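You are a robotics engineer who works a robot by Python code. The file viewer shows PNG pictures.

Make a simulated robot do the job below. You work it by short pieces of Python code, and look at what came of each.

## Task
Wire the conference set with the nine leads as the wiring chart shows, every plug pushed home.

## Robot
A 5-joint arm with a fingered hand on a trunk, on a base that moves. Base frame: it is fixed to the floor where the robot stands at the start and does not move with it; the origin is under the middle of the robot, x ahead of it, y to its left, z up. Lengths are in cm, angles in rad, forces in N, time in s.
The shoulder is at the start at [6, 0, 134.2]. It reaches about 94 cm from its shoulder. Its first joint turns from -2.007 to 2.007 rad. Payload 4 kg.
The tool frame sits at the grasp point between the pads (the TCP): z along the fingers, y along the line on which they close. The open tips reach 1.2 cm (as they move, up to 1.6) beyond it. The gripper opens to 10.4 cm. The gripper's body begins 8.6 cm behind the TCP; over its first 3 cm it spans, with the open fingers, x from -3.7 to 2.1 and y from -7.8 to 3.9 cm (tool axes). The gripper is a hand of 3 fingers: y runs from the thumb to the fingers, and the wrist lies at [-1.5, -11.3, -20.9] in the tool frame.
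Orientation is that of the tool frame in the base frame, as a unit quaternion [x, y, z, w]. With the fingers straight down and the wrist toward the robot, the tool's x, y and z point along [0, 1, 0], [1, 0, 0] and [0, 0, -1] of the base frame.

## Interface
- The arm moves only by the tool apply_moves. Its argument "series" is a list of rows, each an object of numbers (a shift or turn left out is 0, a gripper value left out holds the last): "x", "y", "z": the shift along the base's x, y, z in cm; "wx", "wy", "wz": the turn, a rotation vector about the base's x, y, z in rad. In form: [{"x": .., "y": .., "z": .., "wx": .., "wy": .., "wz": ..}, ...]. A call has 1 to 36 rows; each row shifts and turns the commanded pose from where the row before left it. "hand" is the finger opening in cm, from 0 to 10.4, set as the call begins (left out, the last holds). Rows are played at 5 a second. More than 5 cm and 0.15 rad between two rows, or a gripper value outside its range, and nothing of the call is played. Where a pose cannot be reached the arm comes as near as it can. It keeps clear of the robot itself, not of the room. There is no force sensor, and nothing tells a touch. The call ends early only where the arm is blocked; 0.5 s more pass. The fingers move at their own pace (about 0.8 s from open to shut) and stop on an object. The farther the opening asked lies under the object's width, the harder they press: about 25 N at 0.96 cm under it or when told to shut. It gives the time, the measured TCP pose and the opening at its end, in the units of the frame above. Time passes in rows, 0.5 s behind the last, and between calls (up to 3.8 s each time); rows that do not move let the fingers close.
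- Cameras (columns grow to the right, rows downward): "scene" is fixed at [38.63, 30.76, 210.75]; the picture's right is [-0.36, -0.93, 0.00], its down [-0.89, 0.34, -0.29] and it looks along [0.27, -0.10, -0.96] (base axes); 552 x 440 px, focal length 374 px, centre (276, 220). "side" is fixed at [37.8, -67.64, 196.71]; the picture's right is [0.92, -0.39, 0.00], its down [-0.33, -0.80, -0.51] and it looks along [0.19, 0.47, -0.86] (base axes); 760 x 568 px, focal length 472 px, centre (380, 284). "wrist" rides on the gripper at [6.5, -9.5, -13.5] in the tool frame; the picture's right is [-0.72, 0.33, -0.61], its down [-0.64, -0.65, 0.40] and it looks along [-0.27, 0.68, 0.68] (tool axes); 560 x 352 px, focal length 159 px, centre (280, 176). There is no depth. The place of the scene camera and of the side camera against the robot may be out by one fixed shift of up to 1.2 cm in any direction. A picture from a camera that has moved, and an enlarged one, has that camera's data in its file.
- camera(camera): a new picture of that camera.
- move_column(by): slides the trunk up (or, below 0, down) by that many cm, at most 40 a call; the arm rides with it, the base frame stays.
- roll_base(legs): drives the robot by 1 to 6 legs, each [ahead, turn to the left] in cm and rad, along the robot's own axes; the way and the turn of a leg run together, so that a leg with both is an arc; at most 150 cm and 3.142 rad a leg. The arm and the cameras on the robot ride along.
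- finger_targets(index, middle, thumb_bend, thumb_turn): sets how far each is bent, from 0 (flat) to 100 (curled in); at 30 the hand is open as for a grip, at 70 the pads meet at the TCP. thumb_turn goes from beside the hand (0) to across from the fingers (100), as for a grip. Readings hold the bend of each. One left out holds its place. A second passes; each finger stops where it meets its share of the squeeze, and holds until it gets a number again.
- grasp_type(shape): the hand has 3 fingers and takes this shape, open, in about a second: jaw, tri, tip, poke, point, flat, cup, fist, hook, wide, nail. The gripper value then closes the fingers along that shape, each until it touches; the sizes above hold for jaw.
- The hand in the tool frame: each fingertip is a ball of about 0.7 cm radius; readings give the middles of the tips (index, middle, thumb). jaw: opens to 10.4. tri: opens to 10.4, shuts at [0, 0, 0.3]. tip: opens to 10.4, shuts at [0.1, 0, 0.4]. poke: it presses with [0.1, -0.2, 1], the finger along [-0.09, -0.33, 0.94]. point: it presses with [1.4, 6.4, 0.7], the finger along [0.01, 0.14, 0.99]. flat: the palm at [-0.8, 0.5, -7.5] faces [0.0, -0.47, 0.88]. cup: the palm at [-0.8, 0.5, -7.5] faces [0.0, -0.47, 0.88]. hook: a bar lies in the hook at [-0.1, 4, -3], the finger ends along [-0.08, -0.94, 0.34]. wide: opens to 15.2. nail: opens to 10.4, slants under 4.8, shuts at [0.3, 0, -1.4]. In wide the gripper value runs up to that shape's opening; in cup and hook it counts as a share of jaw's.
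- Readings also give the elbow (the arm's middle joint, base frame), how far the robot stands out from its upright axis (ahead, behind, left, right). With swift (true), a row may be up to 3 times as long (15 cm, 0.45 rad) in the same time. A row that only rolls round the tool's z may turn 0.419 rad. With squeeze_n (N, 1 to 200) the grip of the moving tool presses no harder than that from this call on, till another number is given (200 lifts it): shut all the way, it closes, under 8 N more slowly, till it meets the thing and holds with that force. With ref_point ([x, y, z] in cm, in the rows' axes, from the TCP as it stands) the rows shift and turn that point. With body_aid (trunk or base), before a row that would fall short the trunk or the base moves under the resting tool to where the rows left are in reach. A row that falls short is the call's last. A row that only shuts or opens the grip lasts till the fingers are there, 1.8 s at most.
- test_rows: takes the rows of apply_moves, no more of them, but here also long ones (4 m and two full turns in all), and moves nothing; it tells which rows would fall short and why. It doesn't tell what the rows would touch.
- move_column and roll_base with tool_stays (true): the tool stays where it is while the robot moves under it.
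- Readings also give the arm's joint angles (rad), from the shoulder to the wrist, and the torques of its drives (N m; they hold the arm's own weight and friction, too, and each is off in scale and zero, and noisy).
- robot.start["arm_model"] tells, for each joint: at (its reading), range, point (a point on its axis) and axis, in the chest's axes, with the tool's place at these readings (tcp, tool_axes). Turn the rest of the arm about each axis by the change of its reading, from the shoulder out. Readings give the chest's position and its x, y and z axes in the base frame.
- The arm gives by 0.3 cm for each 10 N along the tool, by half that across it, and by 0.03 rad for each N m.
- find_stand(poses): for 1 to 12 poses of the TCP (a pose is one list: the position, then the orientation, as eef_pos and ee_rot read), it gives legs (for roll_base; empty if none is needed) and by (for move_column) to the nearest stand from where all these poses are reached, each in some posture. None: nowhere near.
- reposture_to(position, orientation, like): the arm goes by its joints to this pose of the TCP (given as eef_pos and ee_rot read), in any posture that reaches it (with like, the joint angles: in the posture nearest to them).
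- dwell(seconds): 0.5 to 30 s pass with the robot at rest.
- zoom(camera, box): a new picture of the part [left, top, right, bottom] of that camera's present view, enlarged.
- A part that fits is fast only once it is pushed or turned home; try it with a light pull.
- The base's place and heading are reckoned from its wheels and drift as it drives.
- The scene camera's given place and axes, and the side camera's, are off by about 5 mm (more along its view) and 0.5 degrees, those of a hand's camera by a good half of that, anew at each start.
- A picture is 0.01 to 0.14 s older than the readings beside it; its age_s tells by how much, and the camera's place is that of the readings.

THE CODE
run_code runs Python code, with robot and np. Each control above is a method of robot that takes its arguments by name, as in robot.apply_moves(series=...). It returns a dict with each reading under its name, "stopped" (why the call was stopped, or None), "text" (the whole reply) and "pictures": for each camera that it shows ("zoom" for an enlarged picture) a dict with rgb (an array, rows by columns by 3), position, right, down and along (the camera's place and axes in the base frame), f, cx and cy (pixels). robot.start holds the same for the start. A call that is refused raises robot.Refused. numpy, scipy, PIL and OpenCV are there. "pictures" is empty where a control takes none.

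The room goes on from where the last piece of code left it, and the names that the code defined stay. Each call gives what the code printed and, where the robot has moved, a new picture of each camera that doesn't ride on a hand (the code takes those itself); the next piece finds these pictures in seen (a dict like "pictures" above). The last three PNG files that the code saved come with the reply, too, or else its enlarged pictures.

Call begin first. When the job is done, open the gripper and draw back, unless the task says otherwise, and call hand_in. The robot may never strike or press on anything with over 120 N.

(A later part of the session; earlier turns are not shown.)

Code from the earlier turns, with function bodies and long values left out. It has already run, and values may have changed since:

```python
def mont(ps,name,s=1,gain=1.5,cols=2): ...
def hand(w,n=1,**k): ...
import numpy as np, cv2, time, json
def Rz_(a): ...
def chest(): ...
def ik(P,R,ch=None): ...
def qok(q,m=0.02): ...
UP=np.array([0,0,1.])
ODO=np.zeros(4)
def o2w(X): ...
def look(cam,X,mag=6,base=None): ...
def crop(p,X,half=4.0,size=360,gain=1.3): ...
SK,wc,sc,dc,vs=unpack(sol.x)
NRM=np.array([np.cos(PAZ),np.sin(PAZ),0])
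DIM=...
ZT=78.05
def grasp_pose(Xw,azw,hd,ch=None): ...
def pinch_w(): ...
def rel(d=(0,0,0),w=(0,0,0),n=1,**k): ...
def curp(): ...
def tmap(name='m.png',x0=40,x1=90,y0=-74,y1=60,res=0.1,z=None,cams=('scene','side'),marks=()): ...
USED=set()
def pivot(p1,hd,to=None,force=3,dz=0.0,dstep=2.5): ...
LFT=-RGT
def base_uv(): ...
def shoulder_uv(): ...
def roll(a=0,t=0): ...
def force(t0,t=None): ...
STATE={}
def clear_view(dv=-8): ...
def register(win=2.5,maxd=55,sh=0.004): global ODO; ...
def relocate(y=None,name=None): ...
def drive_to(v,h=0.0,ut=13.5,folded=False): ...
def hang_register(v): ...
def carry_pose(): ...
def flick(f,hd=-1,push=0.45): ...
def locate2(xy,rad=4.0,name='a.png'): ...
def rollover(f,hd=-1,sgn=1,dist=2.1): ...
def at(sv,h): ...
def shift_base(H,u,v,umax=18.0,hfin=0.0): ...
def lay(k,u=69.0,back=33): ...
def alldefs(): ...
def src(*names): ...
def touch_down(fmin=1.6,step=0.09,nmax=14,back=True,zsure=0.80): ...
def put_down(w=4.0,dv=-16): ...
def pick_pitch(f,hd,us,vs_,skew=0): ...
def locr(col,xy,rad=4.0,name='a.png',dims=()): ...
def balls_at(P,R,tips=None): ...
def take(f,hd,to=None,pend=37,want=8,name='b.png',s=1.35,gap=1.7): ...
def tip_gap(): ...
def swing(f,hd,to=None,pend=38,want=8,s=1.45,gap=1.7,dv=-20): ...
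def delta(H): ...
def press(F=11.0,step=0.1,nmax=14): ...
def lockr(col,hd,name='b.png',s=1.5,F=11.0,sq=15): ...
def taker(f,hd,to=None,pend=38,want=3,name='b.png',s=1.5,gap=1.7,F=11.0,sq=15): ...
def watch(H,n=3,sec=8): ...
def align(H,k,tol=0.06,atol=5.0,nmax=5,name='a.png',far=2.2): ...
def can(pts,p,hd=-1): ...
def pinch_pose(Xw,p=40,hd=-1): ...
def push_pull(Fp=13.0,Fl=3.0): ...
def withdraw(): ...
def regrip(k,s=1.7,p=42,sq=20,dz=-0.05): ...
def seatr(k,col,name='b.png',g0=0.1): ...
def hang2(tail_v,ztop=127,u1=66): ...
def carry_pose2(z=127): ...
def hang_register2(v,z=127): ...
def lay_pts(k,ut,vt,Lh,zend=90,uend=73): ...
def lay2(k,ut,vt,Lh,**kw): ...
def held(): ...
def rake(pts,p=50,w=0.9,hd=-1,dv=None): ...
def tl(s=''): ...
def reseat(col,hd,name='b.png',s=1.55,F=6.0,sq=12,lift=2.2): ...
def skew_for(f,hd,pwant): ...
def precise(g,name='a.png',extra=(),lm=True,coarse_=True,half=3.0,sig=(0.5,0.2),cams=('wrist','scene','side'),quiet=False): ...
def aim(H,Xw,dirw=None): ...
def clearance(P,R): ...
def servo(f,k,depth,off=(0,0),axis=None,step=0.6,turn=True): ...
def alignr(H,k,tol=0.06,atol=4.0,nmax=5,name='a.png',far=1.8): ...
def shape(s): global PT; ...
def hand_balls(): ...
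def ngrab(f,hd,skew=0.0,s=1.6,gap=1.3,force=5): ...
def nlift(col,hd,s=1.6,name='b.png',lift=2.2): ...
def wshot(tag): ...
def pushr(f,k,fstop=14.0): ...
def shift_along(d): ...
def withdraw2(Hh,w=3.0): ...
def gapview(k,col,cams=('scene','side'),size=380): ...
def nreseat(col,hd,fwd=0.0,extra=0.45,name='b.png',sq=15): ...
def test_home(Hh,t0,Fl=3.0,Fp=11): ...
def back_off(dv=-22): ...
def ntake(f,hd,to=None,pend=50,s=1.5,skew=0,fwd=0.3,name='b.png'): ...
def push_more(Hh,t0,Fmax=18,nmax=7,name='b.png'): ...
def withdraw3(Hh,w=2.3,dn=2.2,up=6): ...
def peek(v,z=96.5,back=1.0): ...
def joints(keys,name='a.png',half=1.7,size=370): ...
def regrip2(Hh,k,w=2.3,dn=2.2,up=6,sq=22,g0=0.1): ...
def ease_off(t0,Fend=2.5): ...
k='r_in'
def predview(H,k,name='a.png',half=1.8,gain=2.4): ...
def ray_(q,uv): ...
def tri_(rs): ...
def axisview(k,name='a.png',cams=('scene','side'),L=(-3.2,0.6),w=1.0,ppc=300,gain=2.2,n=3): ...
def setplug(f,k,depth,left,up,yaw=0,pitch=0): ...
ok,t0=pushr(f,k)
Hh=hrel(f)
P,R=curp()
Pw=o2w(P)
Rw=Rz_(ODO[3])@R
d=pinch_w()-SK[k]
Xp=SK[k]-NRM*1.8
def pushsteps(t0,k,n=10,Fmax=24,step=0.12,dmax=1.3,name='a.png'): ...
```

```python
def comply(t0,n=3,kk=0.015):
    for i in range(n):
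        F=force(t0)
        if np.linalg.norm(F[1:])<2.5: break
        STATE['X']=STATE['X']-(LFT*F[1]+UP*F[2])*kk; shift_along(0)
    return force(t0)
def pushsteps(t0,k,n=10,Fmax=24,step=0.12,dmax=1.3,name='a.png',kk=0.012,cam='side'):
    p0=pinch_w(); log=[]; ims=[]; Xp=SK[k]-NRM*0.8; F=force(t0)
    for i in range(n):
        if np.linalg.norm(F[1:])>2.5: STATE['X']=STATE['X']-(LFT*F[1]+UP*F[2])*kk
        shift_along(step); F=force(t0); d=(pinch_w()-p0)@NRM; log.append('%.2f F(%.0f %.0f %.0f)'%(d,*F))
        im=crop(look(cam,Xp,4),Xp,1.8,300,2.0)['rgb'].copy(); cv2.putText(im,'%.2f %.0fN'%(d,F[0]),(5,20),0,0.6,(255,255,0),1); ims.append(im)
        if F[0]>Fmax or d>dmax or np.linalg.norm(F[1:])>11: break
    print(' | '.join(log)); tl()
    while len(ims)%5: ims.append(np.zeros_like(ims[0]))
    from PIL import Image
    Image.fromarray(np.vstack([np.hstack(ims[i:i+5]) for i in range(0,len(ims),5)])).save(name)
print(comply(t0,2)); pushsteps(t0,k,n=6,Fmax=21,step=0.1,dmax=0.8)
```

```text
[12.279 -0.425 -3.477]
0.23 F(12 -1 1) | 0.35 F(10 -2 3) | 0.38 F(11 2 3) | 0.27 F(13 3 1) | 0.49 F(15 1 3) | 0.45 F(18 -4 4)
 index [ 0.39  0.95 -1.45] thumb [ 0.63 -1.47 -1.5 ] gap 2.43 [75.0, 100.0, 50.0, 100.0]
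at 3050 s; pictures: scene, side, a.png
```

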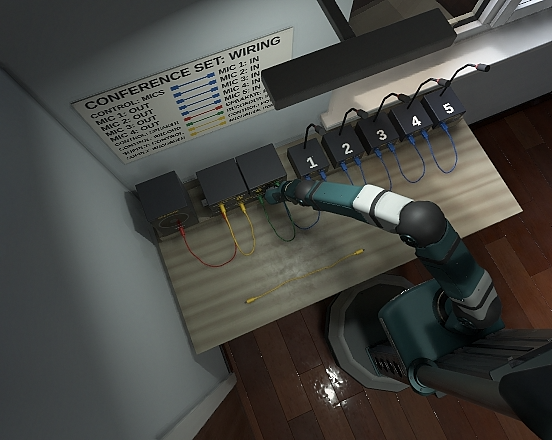

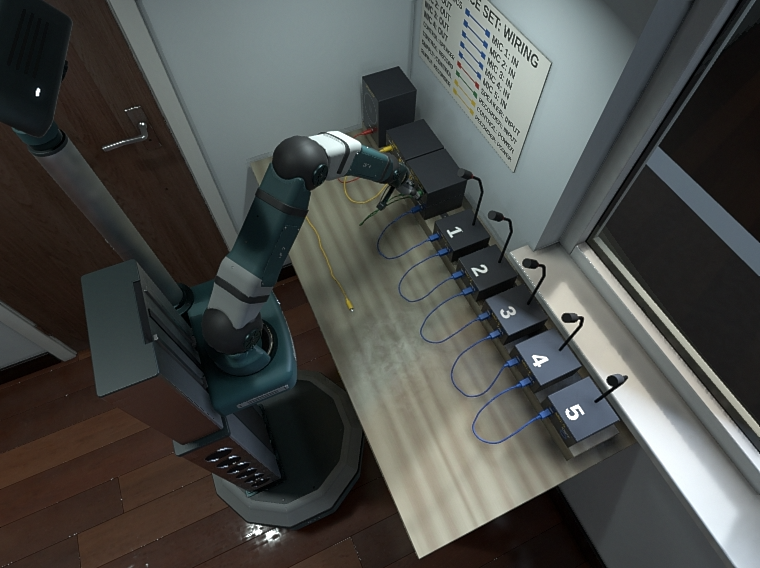

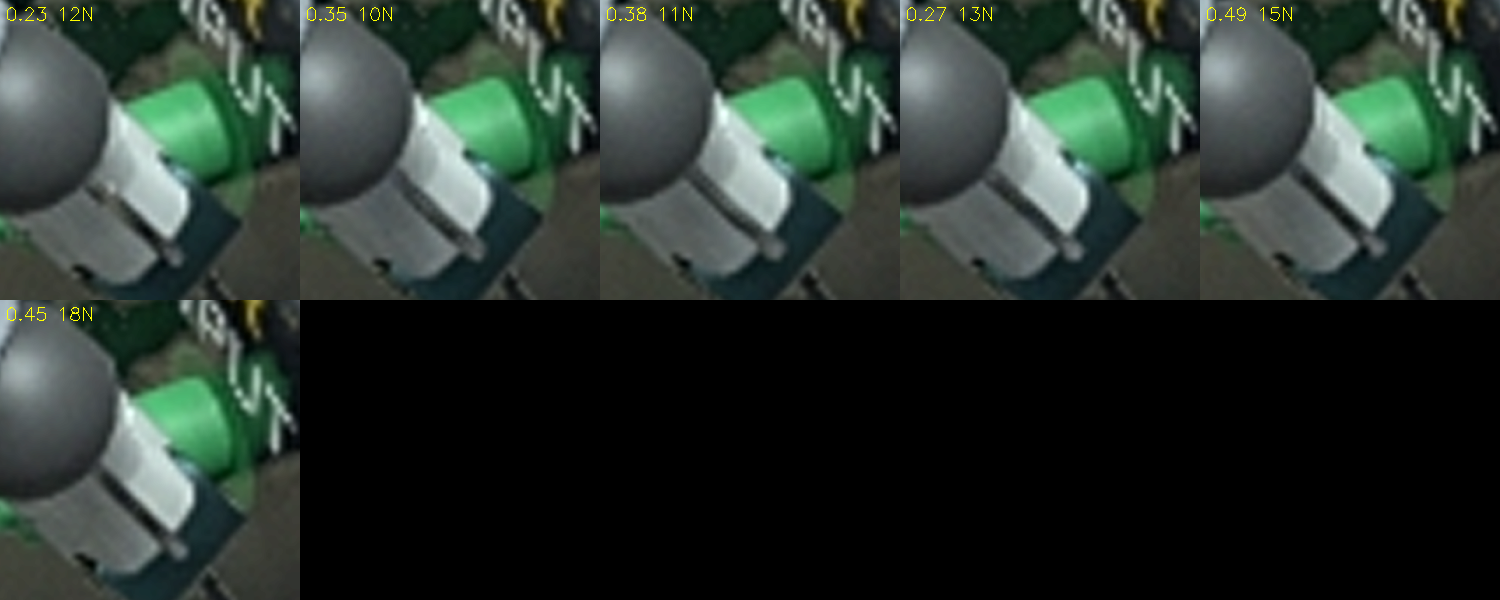

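```python
def pulltest(t0,k,Fl=3.5,Fp=12):
    p0=pinch_w(); log=['pull']; F=force(t0); Xp=SK[k]-NRM*0.8; ims=[]
    def snap(t): im=crop(look('side',Xp,4),Xp,1.8,400,2.0)['rgb'].copy(); cv2.putText(im,t,(5,20),0,0.6,(255,255,0),1); ims.append(im)
    snap('%.0fN'%F[0])
    for i in range(16):
        shift_along(-0.13 if F[0]>6 else -0.07); F=force(t0); log.append('%.2f F%.0f'%((pinch_w()-p0)@NRM,F[0]))
        if F[0]<-Fl: break
    snap('%.0fN'%F[0]); log.append('| press')
    for i in range(14):
        shift_along(0.1); F=force(t0); log.append('%.2f F%.0f'%((pinch_w()-p0)@NRM,F[0]))
        if F[0]>Fp: break
    snap('%.0fN'%F[0]); print(*log); ease_off(t0); tl(); return ims
ims=pulltest(t0,k)
from PIL import Image
Image.fromarray(np.hstack(ims)).save('a.png')
```

```text
pull 0.12 F18 0.12 F14 0.08 F8 -0.19 F1 -0.29 F-3 -0.26 F-8 | press -0.41 F-7 -0.40 F-4 -0.36 F1 -0.36 F3 -0.11 F11 0.05 F14
ease 14 13 10 3
 index [ 0.31  0.97 -1.47] thumb [ 0.52 -1.34 -1.41] gap 2.32 [75.0, 100.0, 50.0, 100.0]
at 3058 s; pictures: scene, side, a.png
```

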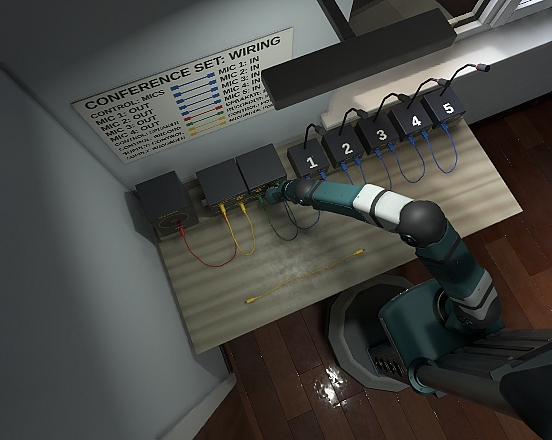

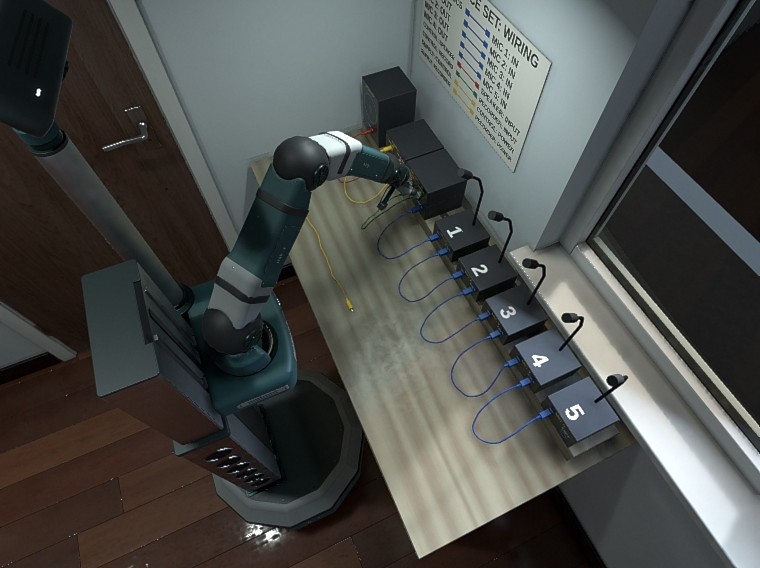

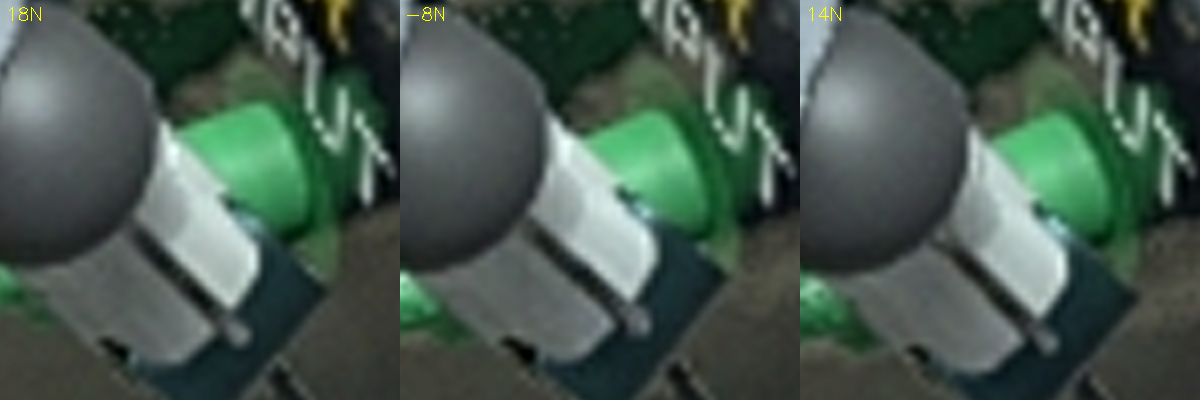

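```python
withdraw3(Hh,w=2.4); USED.add(k); back_off(-22)
ims=gapview('r_in','g',size=450)+gapview('c_rec','g',size=450); Image.fromarray(np.hstack(ims)).save('a.png')
print(src('overview')); print(src('tmap')); print(src('locr')); print(src('drive_to')); print(src('relocate'))
```

```text
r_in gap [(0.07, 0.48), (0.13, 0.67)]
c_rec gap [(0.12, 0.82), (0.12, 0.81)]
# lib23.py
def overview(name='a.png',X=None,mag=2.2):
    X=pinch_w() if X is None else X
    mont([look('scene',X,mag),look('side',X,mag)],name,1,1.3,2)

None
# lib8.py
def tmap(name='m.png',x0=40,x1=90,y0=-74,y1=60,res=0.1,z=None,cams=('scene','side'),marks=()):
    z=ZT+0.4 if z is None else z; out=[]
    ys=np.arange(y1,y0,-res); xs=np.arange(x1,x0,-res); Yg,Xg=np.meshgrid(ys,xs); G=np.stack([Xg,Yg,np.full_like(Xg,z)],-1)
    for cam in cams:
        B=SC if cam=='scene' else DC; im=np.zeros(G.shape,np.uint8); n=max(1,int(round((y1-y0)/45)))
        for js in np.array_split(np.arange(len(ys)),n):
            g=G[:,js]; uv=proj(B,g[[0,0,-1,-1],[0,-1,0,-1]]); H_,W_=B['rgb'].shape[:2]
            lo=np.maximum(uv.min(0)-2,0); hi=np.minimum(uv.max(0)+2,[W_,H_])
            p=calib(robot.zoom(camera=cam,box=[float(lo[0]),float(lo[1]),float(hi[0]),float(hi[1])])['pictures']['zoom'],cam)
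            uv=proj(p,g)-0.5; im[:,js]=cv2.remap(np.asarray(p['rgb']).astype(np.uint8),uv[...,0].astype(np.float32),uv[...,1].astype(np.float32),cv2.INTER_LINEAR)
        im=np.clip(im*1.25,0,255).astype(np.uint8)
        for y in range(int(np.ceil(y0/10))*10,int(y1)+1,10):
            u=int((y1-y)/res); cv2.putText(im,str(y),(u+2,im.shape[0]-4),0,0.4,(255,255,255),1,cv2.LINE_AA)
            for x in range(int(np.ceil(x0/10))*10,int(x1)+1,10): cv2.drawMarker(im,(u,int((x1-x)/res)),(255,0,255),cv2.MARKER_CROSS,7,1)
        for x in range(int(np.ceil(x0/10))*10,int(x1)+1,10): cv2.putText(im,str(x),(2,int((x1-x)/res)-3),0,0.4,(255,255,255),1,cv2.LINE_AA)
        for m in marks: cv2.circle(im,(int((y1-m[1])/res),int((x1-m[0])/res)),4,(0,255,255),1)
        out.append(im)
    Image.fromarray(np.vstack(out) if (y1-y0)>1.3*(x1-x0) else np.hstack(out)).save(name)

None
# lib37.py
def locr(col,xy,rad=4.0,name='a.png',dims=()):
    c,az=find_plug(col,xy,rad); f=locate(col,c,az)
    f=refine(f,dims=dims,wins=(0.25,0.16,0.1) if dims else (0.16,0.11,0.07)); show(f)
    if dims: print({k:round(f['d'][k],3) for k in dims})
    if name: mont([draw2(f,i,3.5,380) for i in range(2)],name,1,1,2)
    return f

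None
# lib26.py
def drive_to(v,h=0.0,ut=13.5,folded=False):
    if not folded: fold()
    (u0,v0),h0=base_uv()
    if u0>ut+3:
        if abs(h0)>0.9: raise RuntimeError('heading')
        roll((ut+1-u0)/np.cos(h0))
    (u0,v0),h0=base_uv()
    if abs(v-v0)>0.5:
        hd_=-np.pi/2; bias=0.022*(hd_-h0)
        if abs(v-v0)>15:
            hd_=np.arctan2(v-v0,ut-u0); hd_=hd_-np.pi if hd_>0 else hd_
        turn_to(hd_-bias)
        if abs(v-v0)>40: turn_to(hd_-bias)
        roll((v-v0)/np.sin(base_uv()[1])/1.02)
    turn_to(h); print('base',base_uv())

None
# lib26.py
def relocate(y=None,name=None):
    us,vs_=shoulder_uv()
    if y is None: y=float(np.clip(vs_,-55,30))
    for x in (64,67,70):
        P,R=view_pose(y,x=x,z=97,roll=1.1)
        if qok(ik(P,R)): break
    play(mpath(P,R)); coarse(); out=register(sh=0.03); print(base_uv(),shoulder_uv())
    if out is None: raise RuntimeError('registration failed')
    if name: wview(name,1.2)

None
at 3071 s; pictures: scene, side, a.png
```

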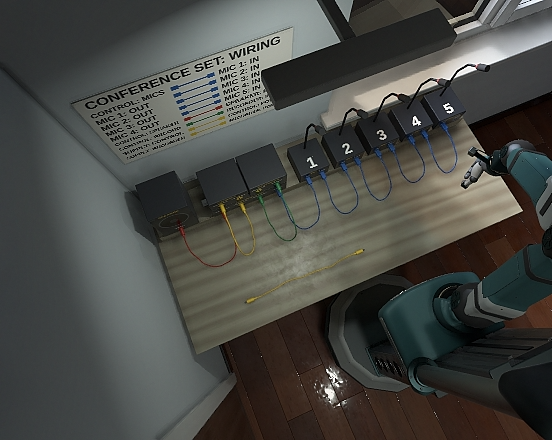

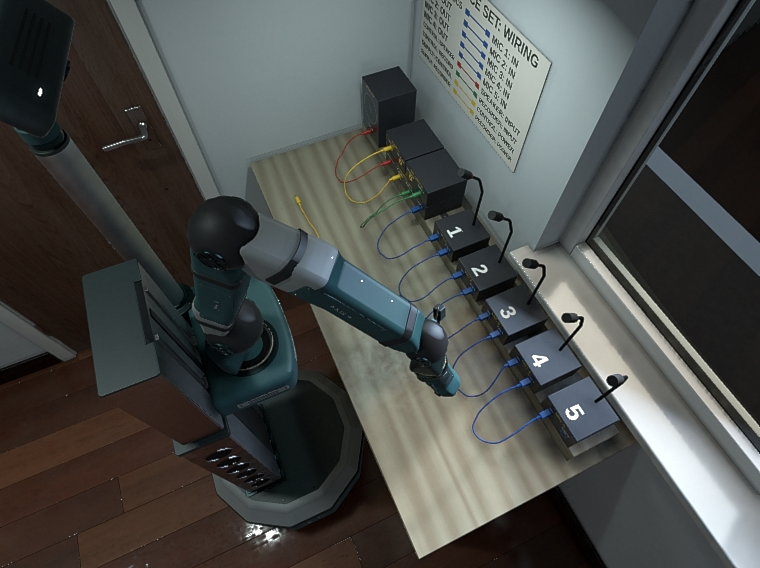

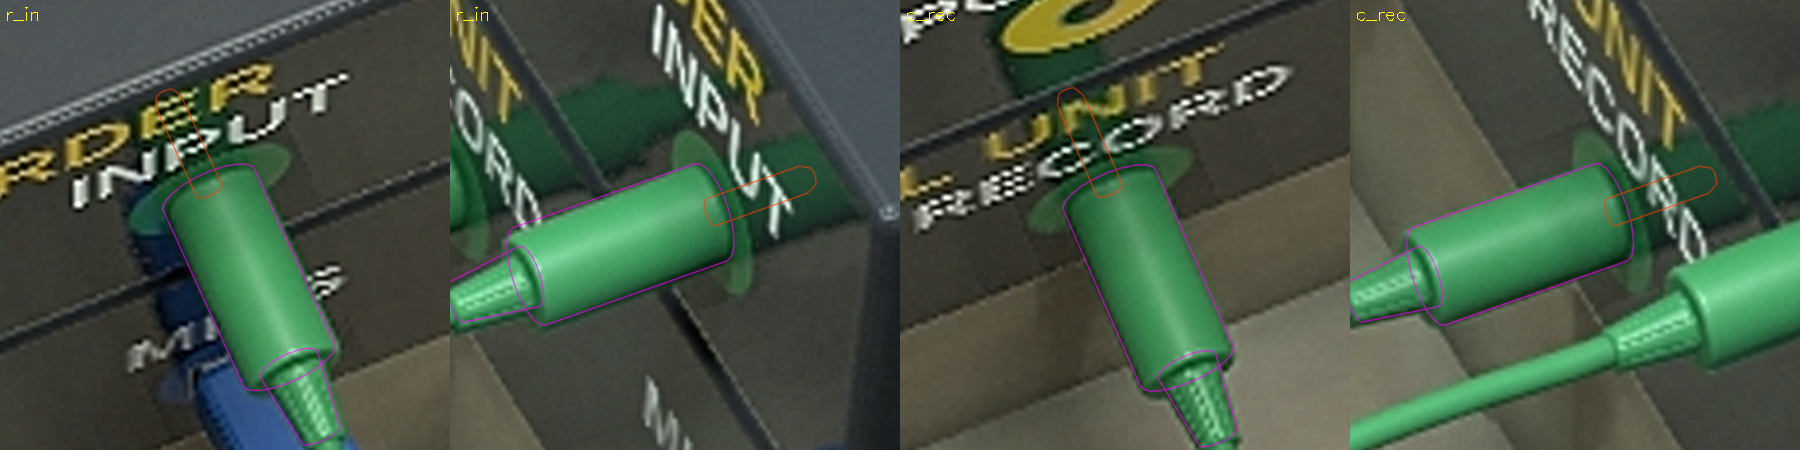

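```python
roll(-7); clear_view(-30)
tmap('m.png',40,90,-30,60,0.08)
fyL=locr('y',(52.1,35.5),name='a.png'); print(base_uv(),shoulder_uv())
for n in ['pick_pitch','skew_for','grasp_pose','hover','fold','pivot','swing','rake','can','carry']: print(src(n))
```

```text
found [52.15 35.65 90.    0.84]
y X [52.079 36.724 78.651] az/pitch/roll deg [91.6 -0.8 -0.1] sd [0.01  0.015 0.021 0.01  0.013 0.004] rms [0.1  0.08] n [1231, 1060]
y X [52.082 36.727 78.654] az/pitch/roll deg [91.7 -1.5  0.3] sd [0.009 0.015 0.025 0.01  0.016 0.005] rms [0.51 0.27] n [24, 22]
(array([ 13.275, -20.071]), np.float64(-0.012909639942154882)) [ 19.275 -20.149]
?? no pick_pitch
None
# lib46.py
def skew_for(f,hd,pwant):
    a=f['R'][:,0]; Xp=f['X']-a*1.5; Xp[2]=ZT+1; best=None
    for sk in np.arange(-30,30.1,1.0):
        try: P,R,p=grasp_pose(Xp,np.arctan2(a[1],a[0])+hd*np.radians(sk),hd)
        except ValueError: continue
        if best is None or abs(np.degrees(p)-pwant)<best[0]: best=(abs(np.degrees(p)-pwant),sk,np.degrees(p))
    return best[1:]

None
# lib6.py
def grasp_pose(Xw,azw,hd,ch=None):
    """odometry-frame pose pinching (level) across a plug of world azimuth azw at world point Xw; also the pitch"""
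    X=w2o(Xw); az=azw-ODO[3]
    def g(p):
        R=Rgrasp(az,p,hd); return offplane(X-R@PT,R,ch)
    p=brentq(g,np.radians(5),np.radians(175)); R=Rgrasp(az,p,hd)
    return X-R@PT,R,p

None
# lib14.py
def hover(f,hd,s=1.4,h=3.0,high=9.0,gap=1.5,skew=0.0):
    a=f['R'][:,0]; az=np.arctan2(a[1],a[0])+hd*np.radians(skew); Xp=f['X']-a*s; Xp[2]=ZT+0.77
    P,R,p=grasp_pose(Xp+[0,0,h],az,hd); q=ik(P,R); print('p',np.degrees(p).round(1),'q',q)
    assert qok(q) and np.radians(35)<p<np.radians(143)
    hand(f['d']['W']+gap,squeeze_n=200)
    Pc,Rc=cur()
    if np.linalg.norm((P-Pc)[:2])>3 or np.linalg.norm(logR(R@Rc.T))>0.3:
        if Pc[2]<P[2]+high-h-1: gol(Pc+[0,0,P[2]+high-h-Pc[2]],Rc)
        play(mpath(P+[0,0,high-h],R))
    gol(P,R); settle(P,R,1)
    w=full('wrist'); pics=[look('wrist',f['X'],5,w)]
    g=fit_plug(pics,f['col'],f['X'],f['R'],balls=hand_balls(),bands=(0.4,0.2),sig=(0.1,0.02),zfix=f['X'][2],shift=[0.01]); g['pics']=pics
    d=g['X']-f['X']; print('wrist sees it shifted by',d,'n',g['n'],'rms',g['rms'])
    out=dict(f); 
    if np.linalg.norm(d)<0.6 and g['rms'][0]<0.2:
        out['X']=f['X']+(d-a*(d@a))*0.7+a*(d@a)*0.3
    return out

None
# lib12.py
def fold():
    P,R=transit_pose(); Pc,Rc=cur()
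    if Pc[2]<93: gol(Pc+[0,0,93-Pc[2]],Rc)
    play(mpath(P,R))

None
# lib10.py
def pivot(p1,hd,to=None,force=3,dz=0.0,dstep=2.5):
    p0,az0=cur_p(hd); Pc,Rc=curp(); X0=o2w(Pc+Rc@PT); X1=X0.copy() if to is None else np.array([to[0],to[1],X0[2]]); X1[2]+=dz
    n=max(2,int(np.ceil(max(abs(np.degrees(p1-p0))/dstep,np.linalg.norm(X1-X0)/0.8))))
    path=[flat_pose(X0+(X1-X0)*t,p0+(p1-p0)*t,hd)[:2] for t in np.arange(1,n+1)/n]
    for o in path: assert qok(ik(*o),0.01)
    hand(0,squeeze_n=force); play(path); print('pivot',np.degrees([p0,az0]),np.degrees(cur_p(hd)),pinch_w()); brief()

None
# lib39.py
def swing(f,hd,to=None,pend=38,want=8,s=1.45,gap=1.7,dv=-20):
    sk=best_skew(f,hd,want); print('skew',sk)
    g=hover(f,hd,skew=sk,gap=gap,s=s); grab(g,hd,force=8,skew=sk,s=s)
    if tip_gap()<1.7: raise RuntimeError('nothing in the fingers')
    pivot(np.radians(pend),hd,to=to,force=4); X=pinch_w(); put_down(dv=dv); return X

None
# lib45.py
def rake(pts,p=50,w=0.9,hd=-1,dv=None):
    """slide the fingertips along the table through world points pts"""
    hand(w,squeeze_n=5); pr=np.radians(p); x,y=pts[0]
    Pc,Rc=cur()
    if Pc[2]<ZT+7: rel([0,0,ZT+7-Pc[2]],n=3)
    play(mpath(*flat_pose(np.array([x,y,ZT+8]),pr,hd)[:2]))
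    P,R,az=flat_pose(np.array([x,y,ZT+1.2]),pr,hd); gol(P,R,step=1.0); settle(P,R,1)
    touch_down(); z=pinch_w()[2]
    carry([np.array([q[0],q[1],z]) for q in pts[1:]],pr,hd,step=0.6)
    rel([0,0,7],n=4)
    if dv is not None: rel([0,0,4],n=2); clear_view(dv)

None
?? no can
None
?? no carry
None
at 3073 s; pictures: scene, side, m.png, a.png
```

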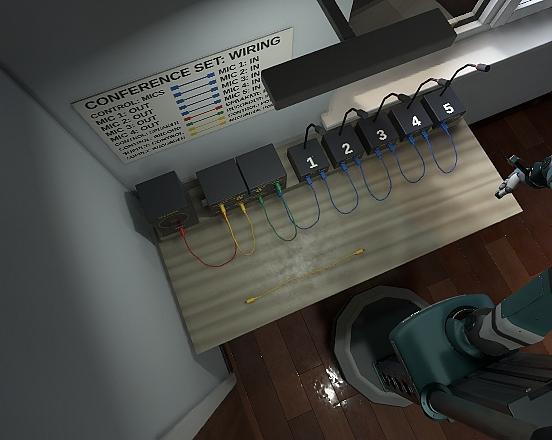

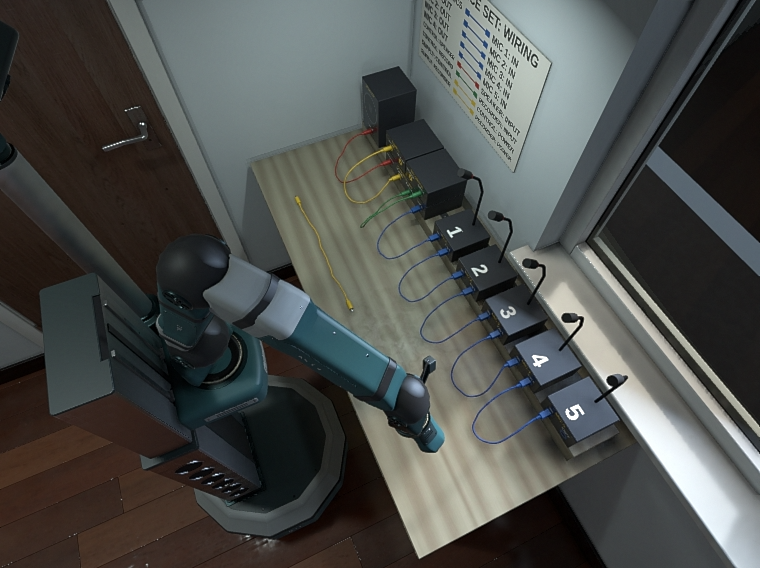

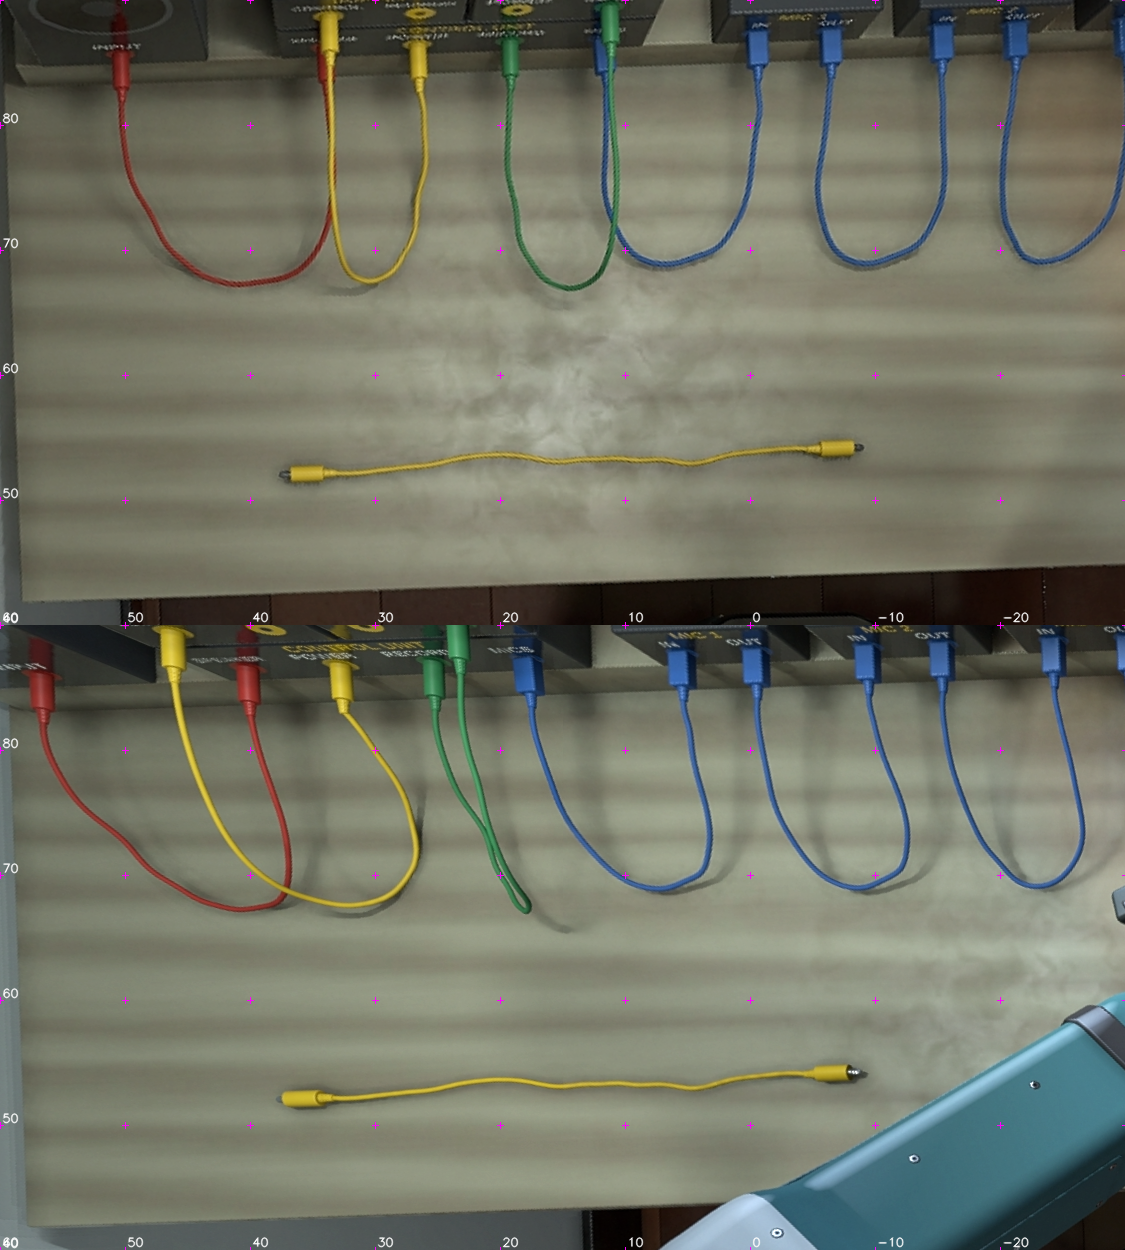

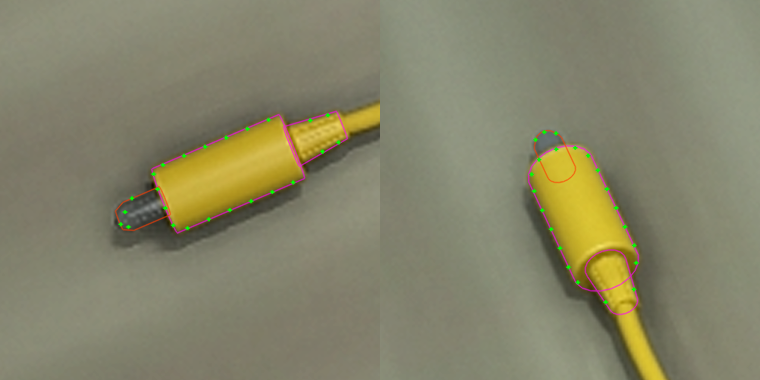

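```python
drive_to(-2,ut=13.5); relocate(10,name='a.png'); print(chest())
```

```text
base (array([12.579, -2.952]), np.float64(-0.021609336068328044))
1 0.98 [ 0.7 -0.3]; 2 0.98 [ 0.5 -0.2]; 3 0.94 [ 0.4 -0.2]; coarse -0.011
register 12/12 shift [-0.08 -0.14 -0.02] rot [0.002 0.    0.005]
(array([13.242, -2.746]), np.float64(-0.02874155796182487)) [19.24  -2.918]
(array([ 12.48,  -1.91, 112.17]), array([[ 1.   ,  0.011,  0.   ],
       [-0.011,  1.   , -0.   ],
       [-0.   ,  0.   ,  1.   ]]))
at 3089 s; pictures: scene, side, a.png
```

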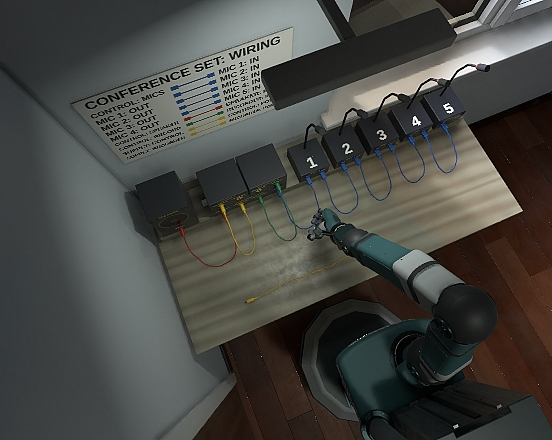

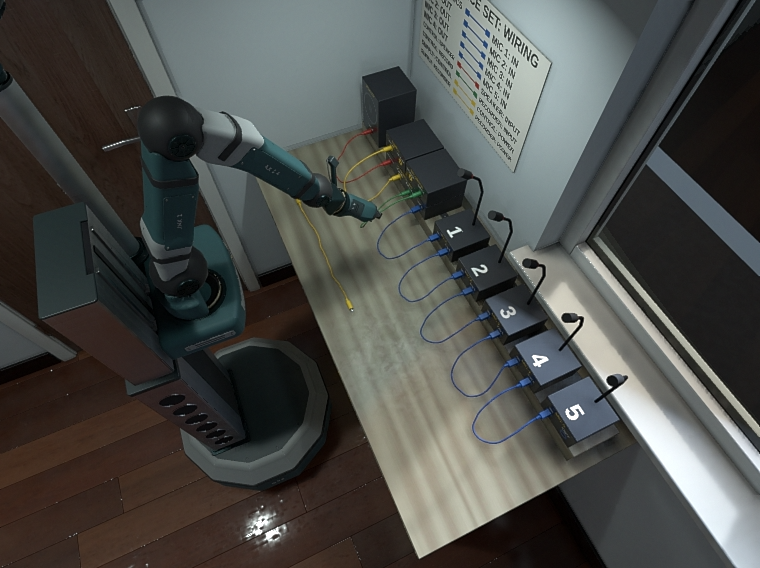

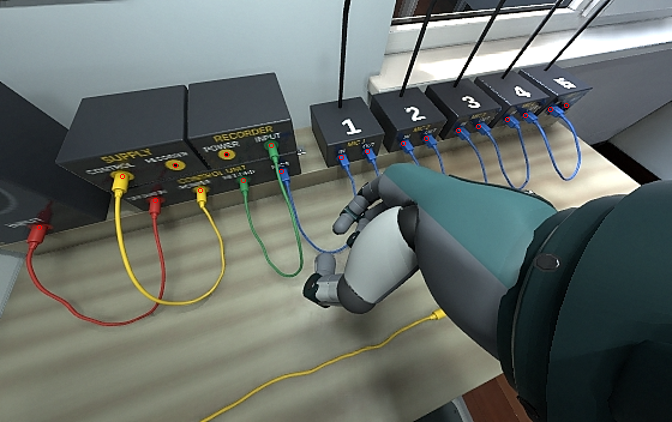

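```python
def pp(f,hd,sk=0,s=1.65):
    a=f['R'][:,0]; Xp=f['X']-a*s; Xp[2]=ZT+0.8; P,R,p=grasp_pose(Xp,np.arctan2(a[1],a[0])+hd*np.radians(sk),hd); q=ik(P,R); return np.degrees(p).round(1),qok(q),q
print(pp(fyL,1)); roll(-7); register(win=2); print(base_uv()); print(pp(fyL,1),skew_for(fyL,1,48))
```

```text
(np.float64(44.8), True, array([-0.78 ,  1.012,  0.   ,  2.228,  0.   , -1.072,  1.033]))
register 12/12 shift [-0.02  0.08 -0.01] rot [0.    0.    0.001]
(array([ 6.312, -2.579]), np.float64(-0.027534164182529963))
(np.float64(53.6), True, array([-0.69 ,  0.968,  0.   ,  2.068,  0.   , -0.767,  0.886])) (np.float64(-3.0), np.float64(48.51393322483804))
at 3091 s; pictures: scene, side, 5277_zoom.png, 5278_zoom.png, 5279_zoom.png
```

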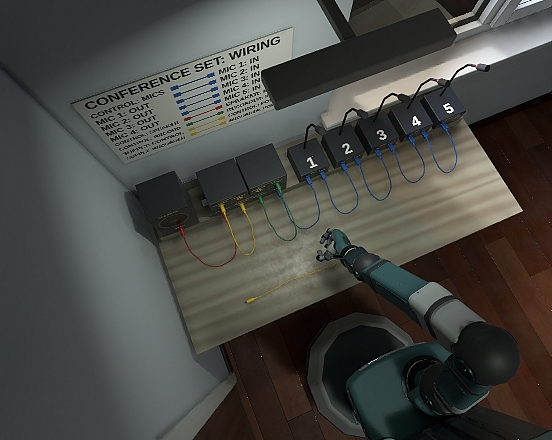

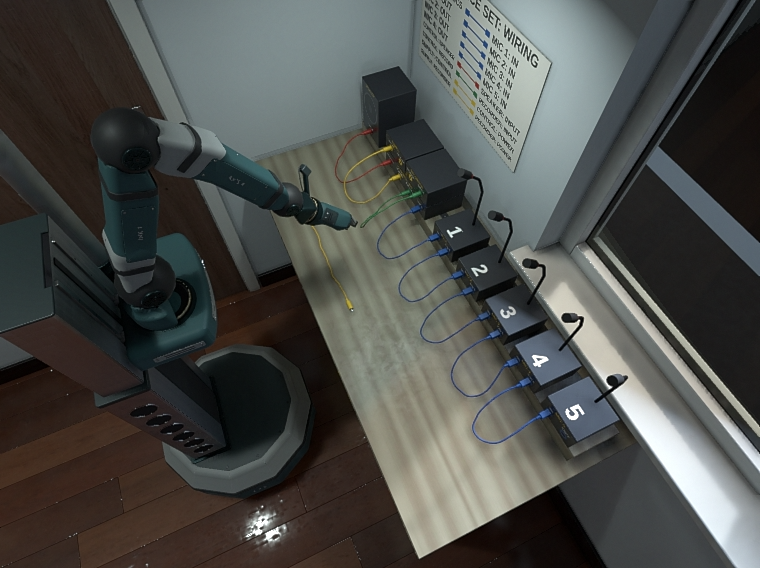

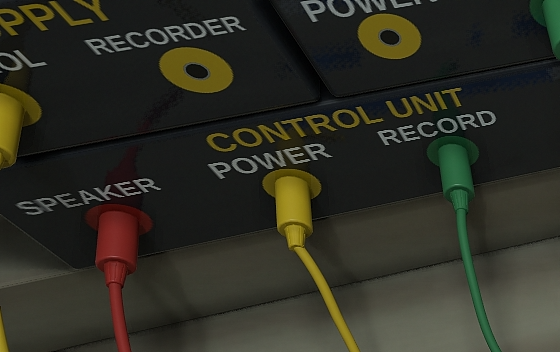

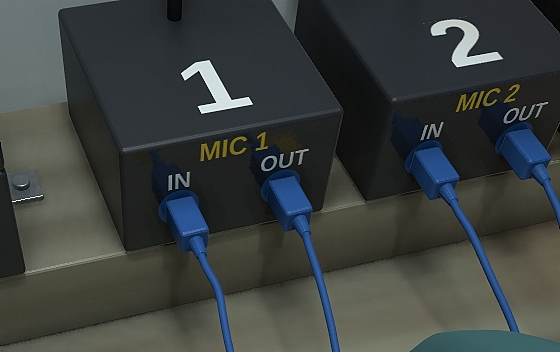

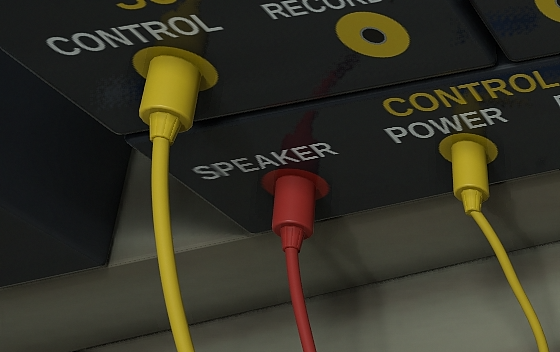

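```python
shape('nail'); ngrab(fyL,1,skew=-3,s=1.7,gap=1.1); hand(0,squeeze_n=15); rel(n=1); H=nlift('y',1)
```

```text
p 48.8 q [-0.689  0.907  0.     2.127  0.    -0.818  0.968]
wrist sees it shifted by [-0.038 -0.034 -0.003] n [1022] rms [0.21]
touch 1.31:-0.2 1.34:-0.6 1.18:-0.1 1.00:0.1 0.85:-0.0 0.84:0.9 0.79:1.7 0.79:2.0 0.85:2.0 0.63:5.3
down index [ 0.16  1.86 -1.43] thumb [ 0.27 -1.96 -1.46] gap 3.82 [71.0, 93.0, 50.0, 100.0]
shut index [ 0.4   0.95 -1.38] thumb [ 0.37 -1.41 -1.49] gap 2.36 [75.0, 98.0, 50.0, 100.0]
up index [ 0.39  0.86 -1.32] thumb [ 0.36 -1.29 -1.51] gap 2.16 [75.0, 100.0, 50.0, 100.0]
y X [51.702 36.765 81.027] az/pitch/roll deg [96.  10.  -0.6] sd [0.015 0.015 0.046 0.01  0.012 0.006] rms [0.13 0.17 0.28] n [3707, 786, 70]
y X [51.711 36.793 80.998] az/pitch/roll deg [95.8  9.8 -0.6] sd [0.011 0.015 0.037 0.01  0.015 0.007] rms [0.51 0.39 0.39] n [15, 16, 4]
in hand: X [ 1.928 -0.446 -0.409] p 58.8 skew -7.1 roll 0.8
delta,s (0.05, 1.86)
at 3108 s; pictures: scene, side, b.png
```

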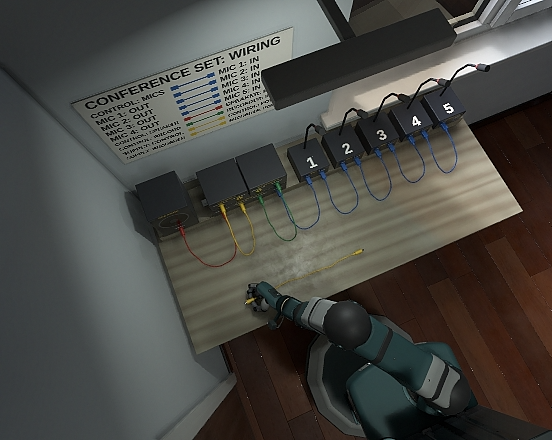

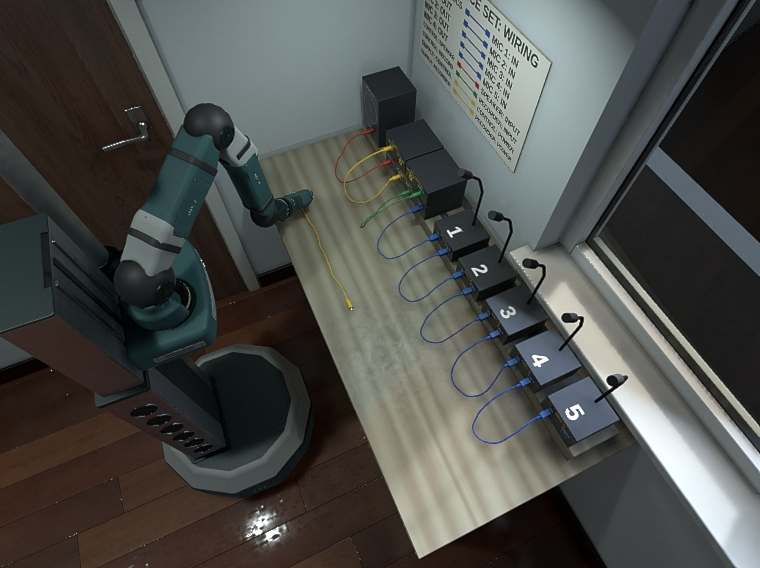

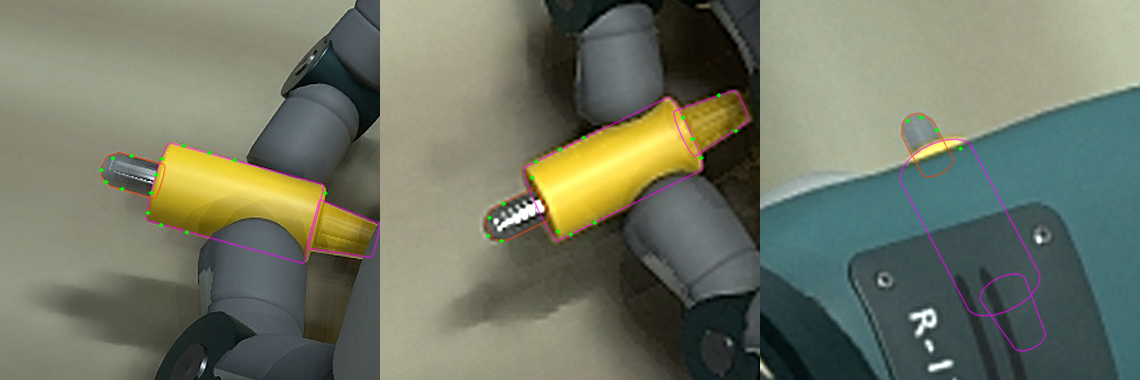

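```python
H=nreseat('y',1,fwd=0.0,sq=17)
```

```text
touch 1.04:-0.9 1.17:-0.0 0.80:-0.1 0.80:-0.7 0.74:-0.1 0.83:0.7 0.77:2.3 0.75:2.7
open index [ 0.27  1.38 -1.38] thumb [ 0.37 -1.73 -1.4 ] gap 3.11 [73.0, 99.0, 50.0, 100.0]
touch 0.59:1.4 0.73:5.7
shut index [ 0.38  0.99 -1.45] thumb [ 0.45 -1.44 -1.47] gap 2.43 [75.0, 98.0, 50.0, 100.0]
up index [ 0.35  0.92 -1.43] thumb [ 0.32 -1.3  -1.54] gap 2.22 [75.0, 100.0, 50.0, 100.0]
y X [51.639 36.938 80.875] az/pitch/roll deg [97.5  9.9 -0.7] sd [0.015 0.015 0.06  0.01  0.01  0.006] rms [0.09 0.14 0.09] n [3928, 803, 45]
y X [51.656 36.964 80.826] az/pitch/roll deg [97.3  9.5 -0.6] sd [0.011 0.017 0.038 0.01  0.013 0.006] rms [0.35 0.32 0.42] n [16, 17, 2]
in hand: X [ 2.017 -0.491 -0.298] p 58.5 skew -8.4 roll 0.9
delta,s (0.13, 2.08)
at 3123 s; pictures: scene, side, b.png
```

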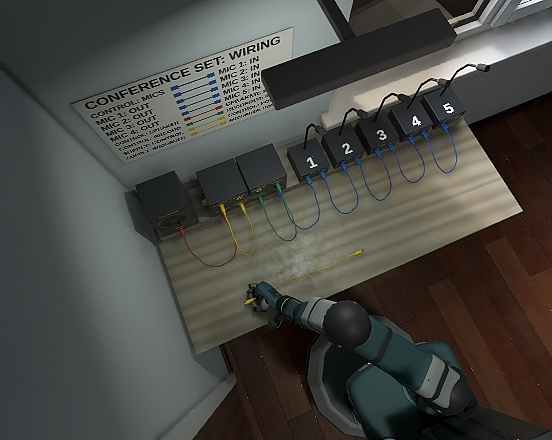

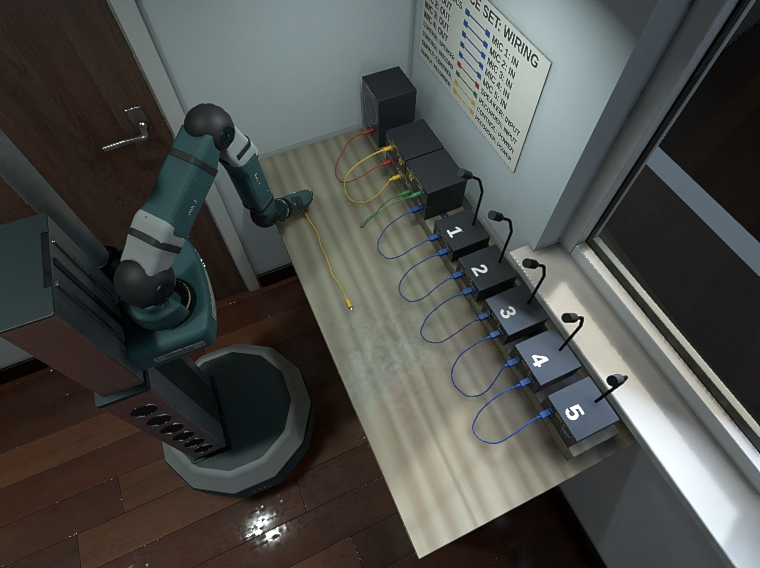

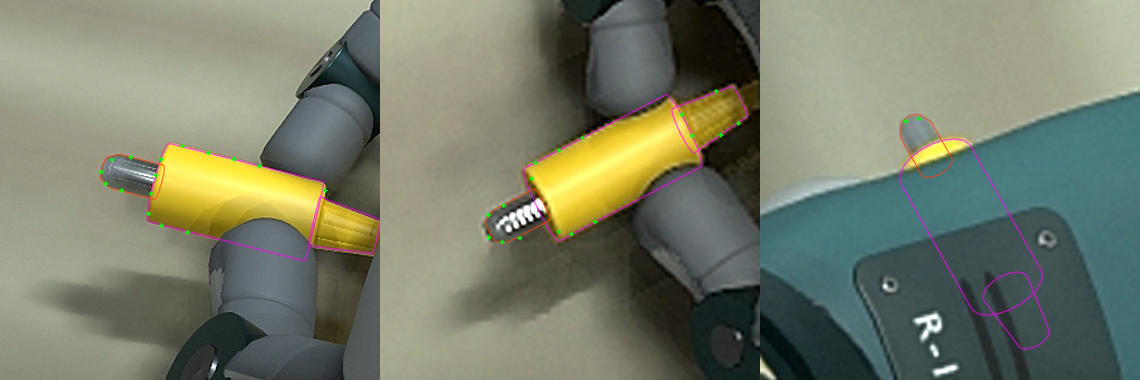

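```python
z=pinch_w()[2]-ZT; rel([0,0,1.15-z],n=3); hand(0,squeeze_n=5); touch_down(fmin=2.5,back=False,zsure=1.0); rel([0,0,0.1])
pivot(np.radians(41),1,force=5)
H=nreseat('y',1,fwd=0.4,sq=17)
```

```text
touch 1.07:-0.2 0.86:0.4 0.92:1.1 0.91:0.8 0.74:0.4 0.75:1.1 0.71:1.7 0.60:4.1
pivot [48.847 88.846] [41.229 84.773] [52.019 34.953 78.723]
t 3131.7 pos [51.91, 35.51, 77.62] w 0.83 bend [75.0, 99.0, 50.0, 100.0] tips [[0.29, 1.05, -1.35], [-0.88, -0.35, -5.64], [0.27, -1.41, -1.51]] stop None
touch 0.64:4.8
open index [ 0.41  1.46 -1.37] thumb [ 0.43 -1.93 -1.49] gap 3.39 [73.0, 99.0, 50.0, 100.0]
touch 0.81:-0.2 0.66:1.7 0.66:5.0
shut index [ 0.28  0.98 -1.47] thumb [ 0.3  -1.33 -1.43] gap 2.31 [74.0, 99.0, 50.0, 100.0]
up index [ 0.39  0.98 -1.31] thumb [ 0.3  -1.33 -1.43] gap 2.31 [75.0, 100.0, 50.0, 100.0]
y X [51.764 37.578 81.007] az/pitch/roll deg [94.1 11.7 -1. ] sd [0.01  0.016 0.03  0.01  0.01  0.005] rms [0.1  0.14 0.13] n [4473, 837, 565]
y X [51.769 37.611 80.99 ] az/pitch/roll deg [94.3 12.7 -1. ] sd [0.008 0.015 0.025 0.01  0.011 0.006] rms [0.2  0.33 0.13] n [16, 17, 14]
in hand: X [ 2.057 -0.56   0.042] p 53.8 skew -9.2 roll 0.9
delta,s (0.13, 2.25)
at 3143 s; pictures: scene, side, b.png
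```

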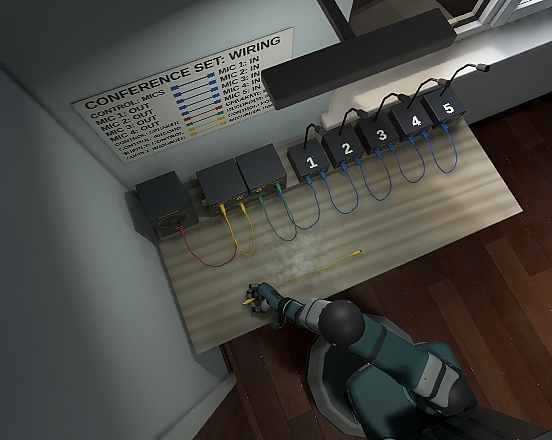

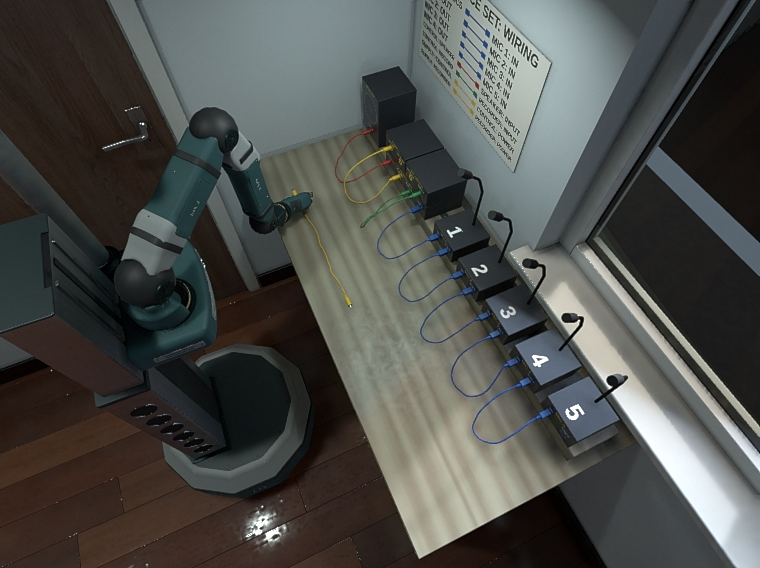

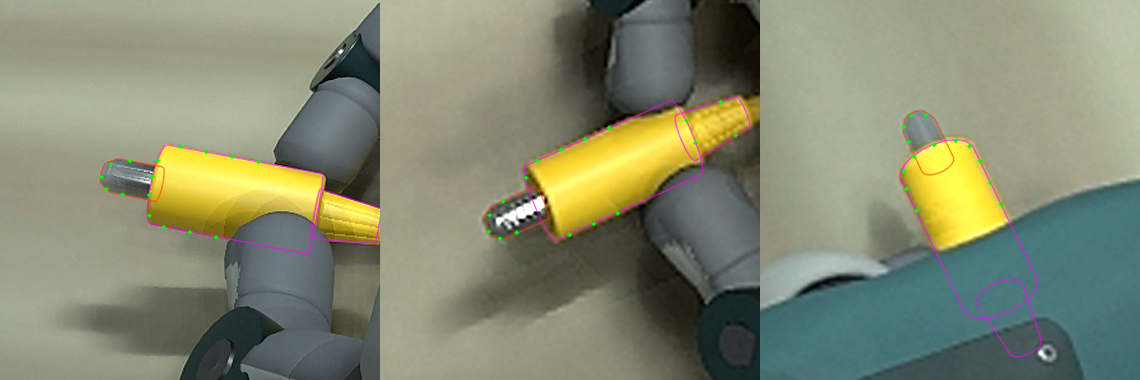

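```python
H=nreseat('y',1,fwd=0.7,extra=0.85,sq=17)
```

```text
touch 1.17:0.1 1.00:0.7 0.99:0.1 0.86:-0.6 0.85:0.7 0.82:1.8 0.66:4.0
open index [ 0.32  1.77 -1.3 ] thumb [ 0.13 -1.73 -1.52] gap 3.51 [72.0, 93.0, 50.0, 100.0]
touch 0.73:2.3
shut index [ 0.34  1.41 -1.49] thumb [ 0.32 -1.1  -1.54] gap 2.51 [74.0, 94.0, 50.0, 100.0]
up index [ 0.3   1.22 -1.31] thumb [ 0.26 -1.03 -1.48] gap 2.26 [74.0, 100.0, 50.0, 100.0]
y X [52.155 38.719 80.964] az/pitch/roll deg [94.3  6.6 -0.7] sd [0.011 0.016 0.031 0.01  0.009 0.006] rms [0.1  0.13 0.14] n [4577, 921, 618]
y X [52.164 38.703 80.981] az/pitch/roll deg [94.1  6.1 -0.6] sd [0.009 0.014 0.025 0.01  0.01  0.005] rms [0.25 0.3  0.27] n [18, 20, 13]
in hand: X [ 2.178 -0.316  0.544] p 47.1 skew -8.7 roll 0.1
delta,s (0.13, 2.74)
at 3160 s; pictures: scene, side, b.png
```

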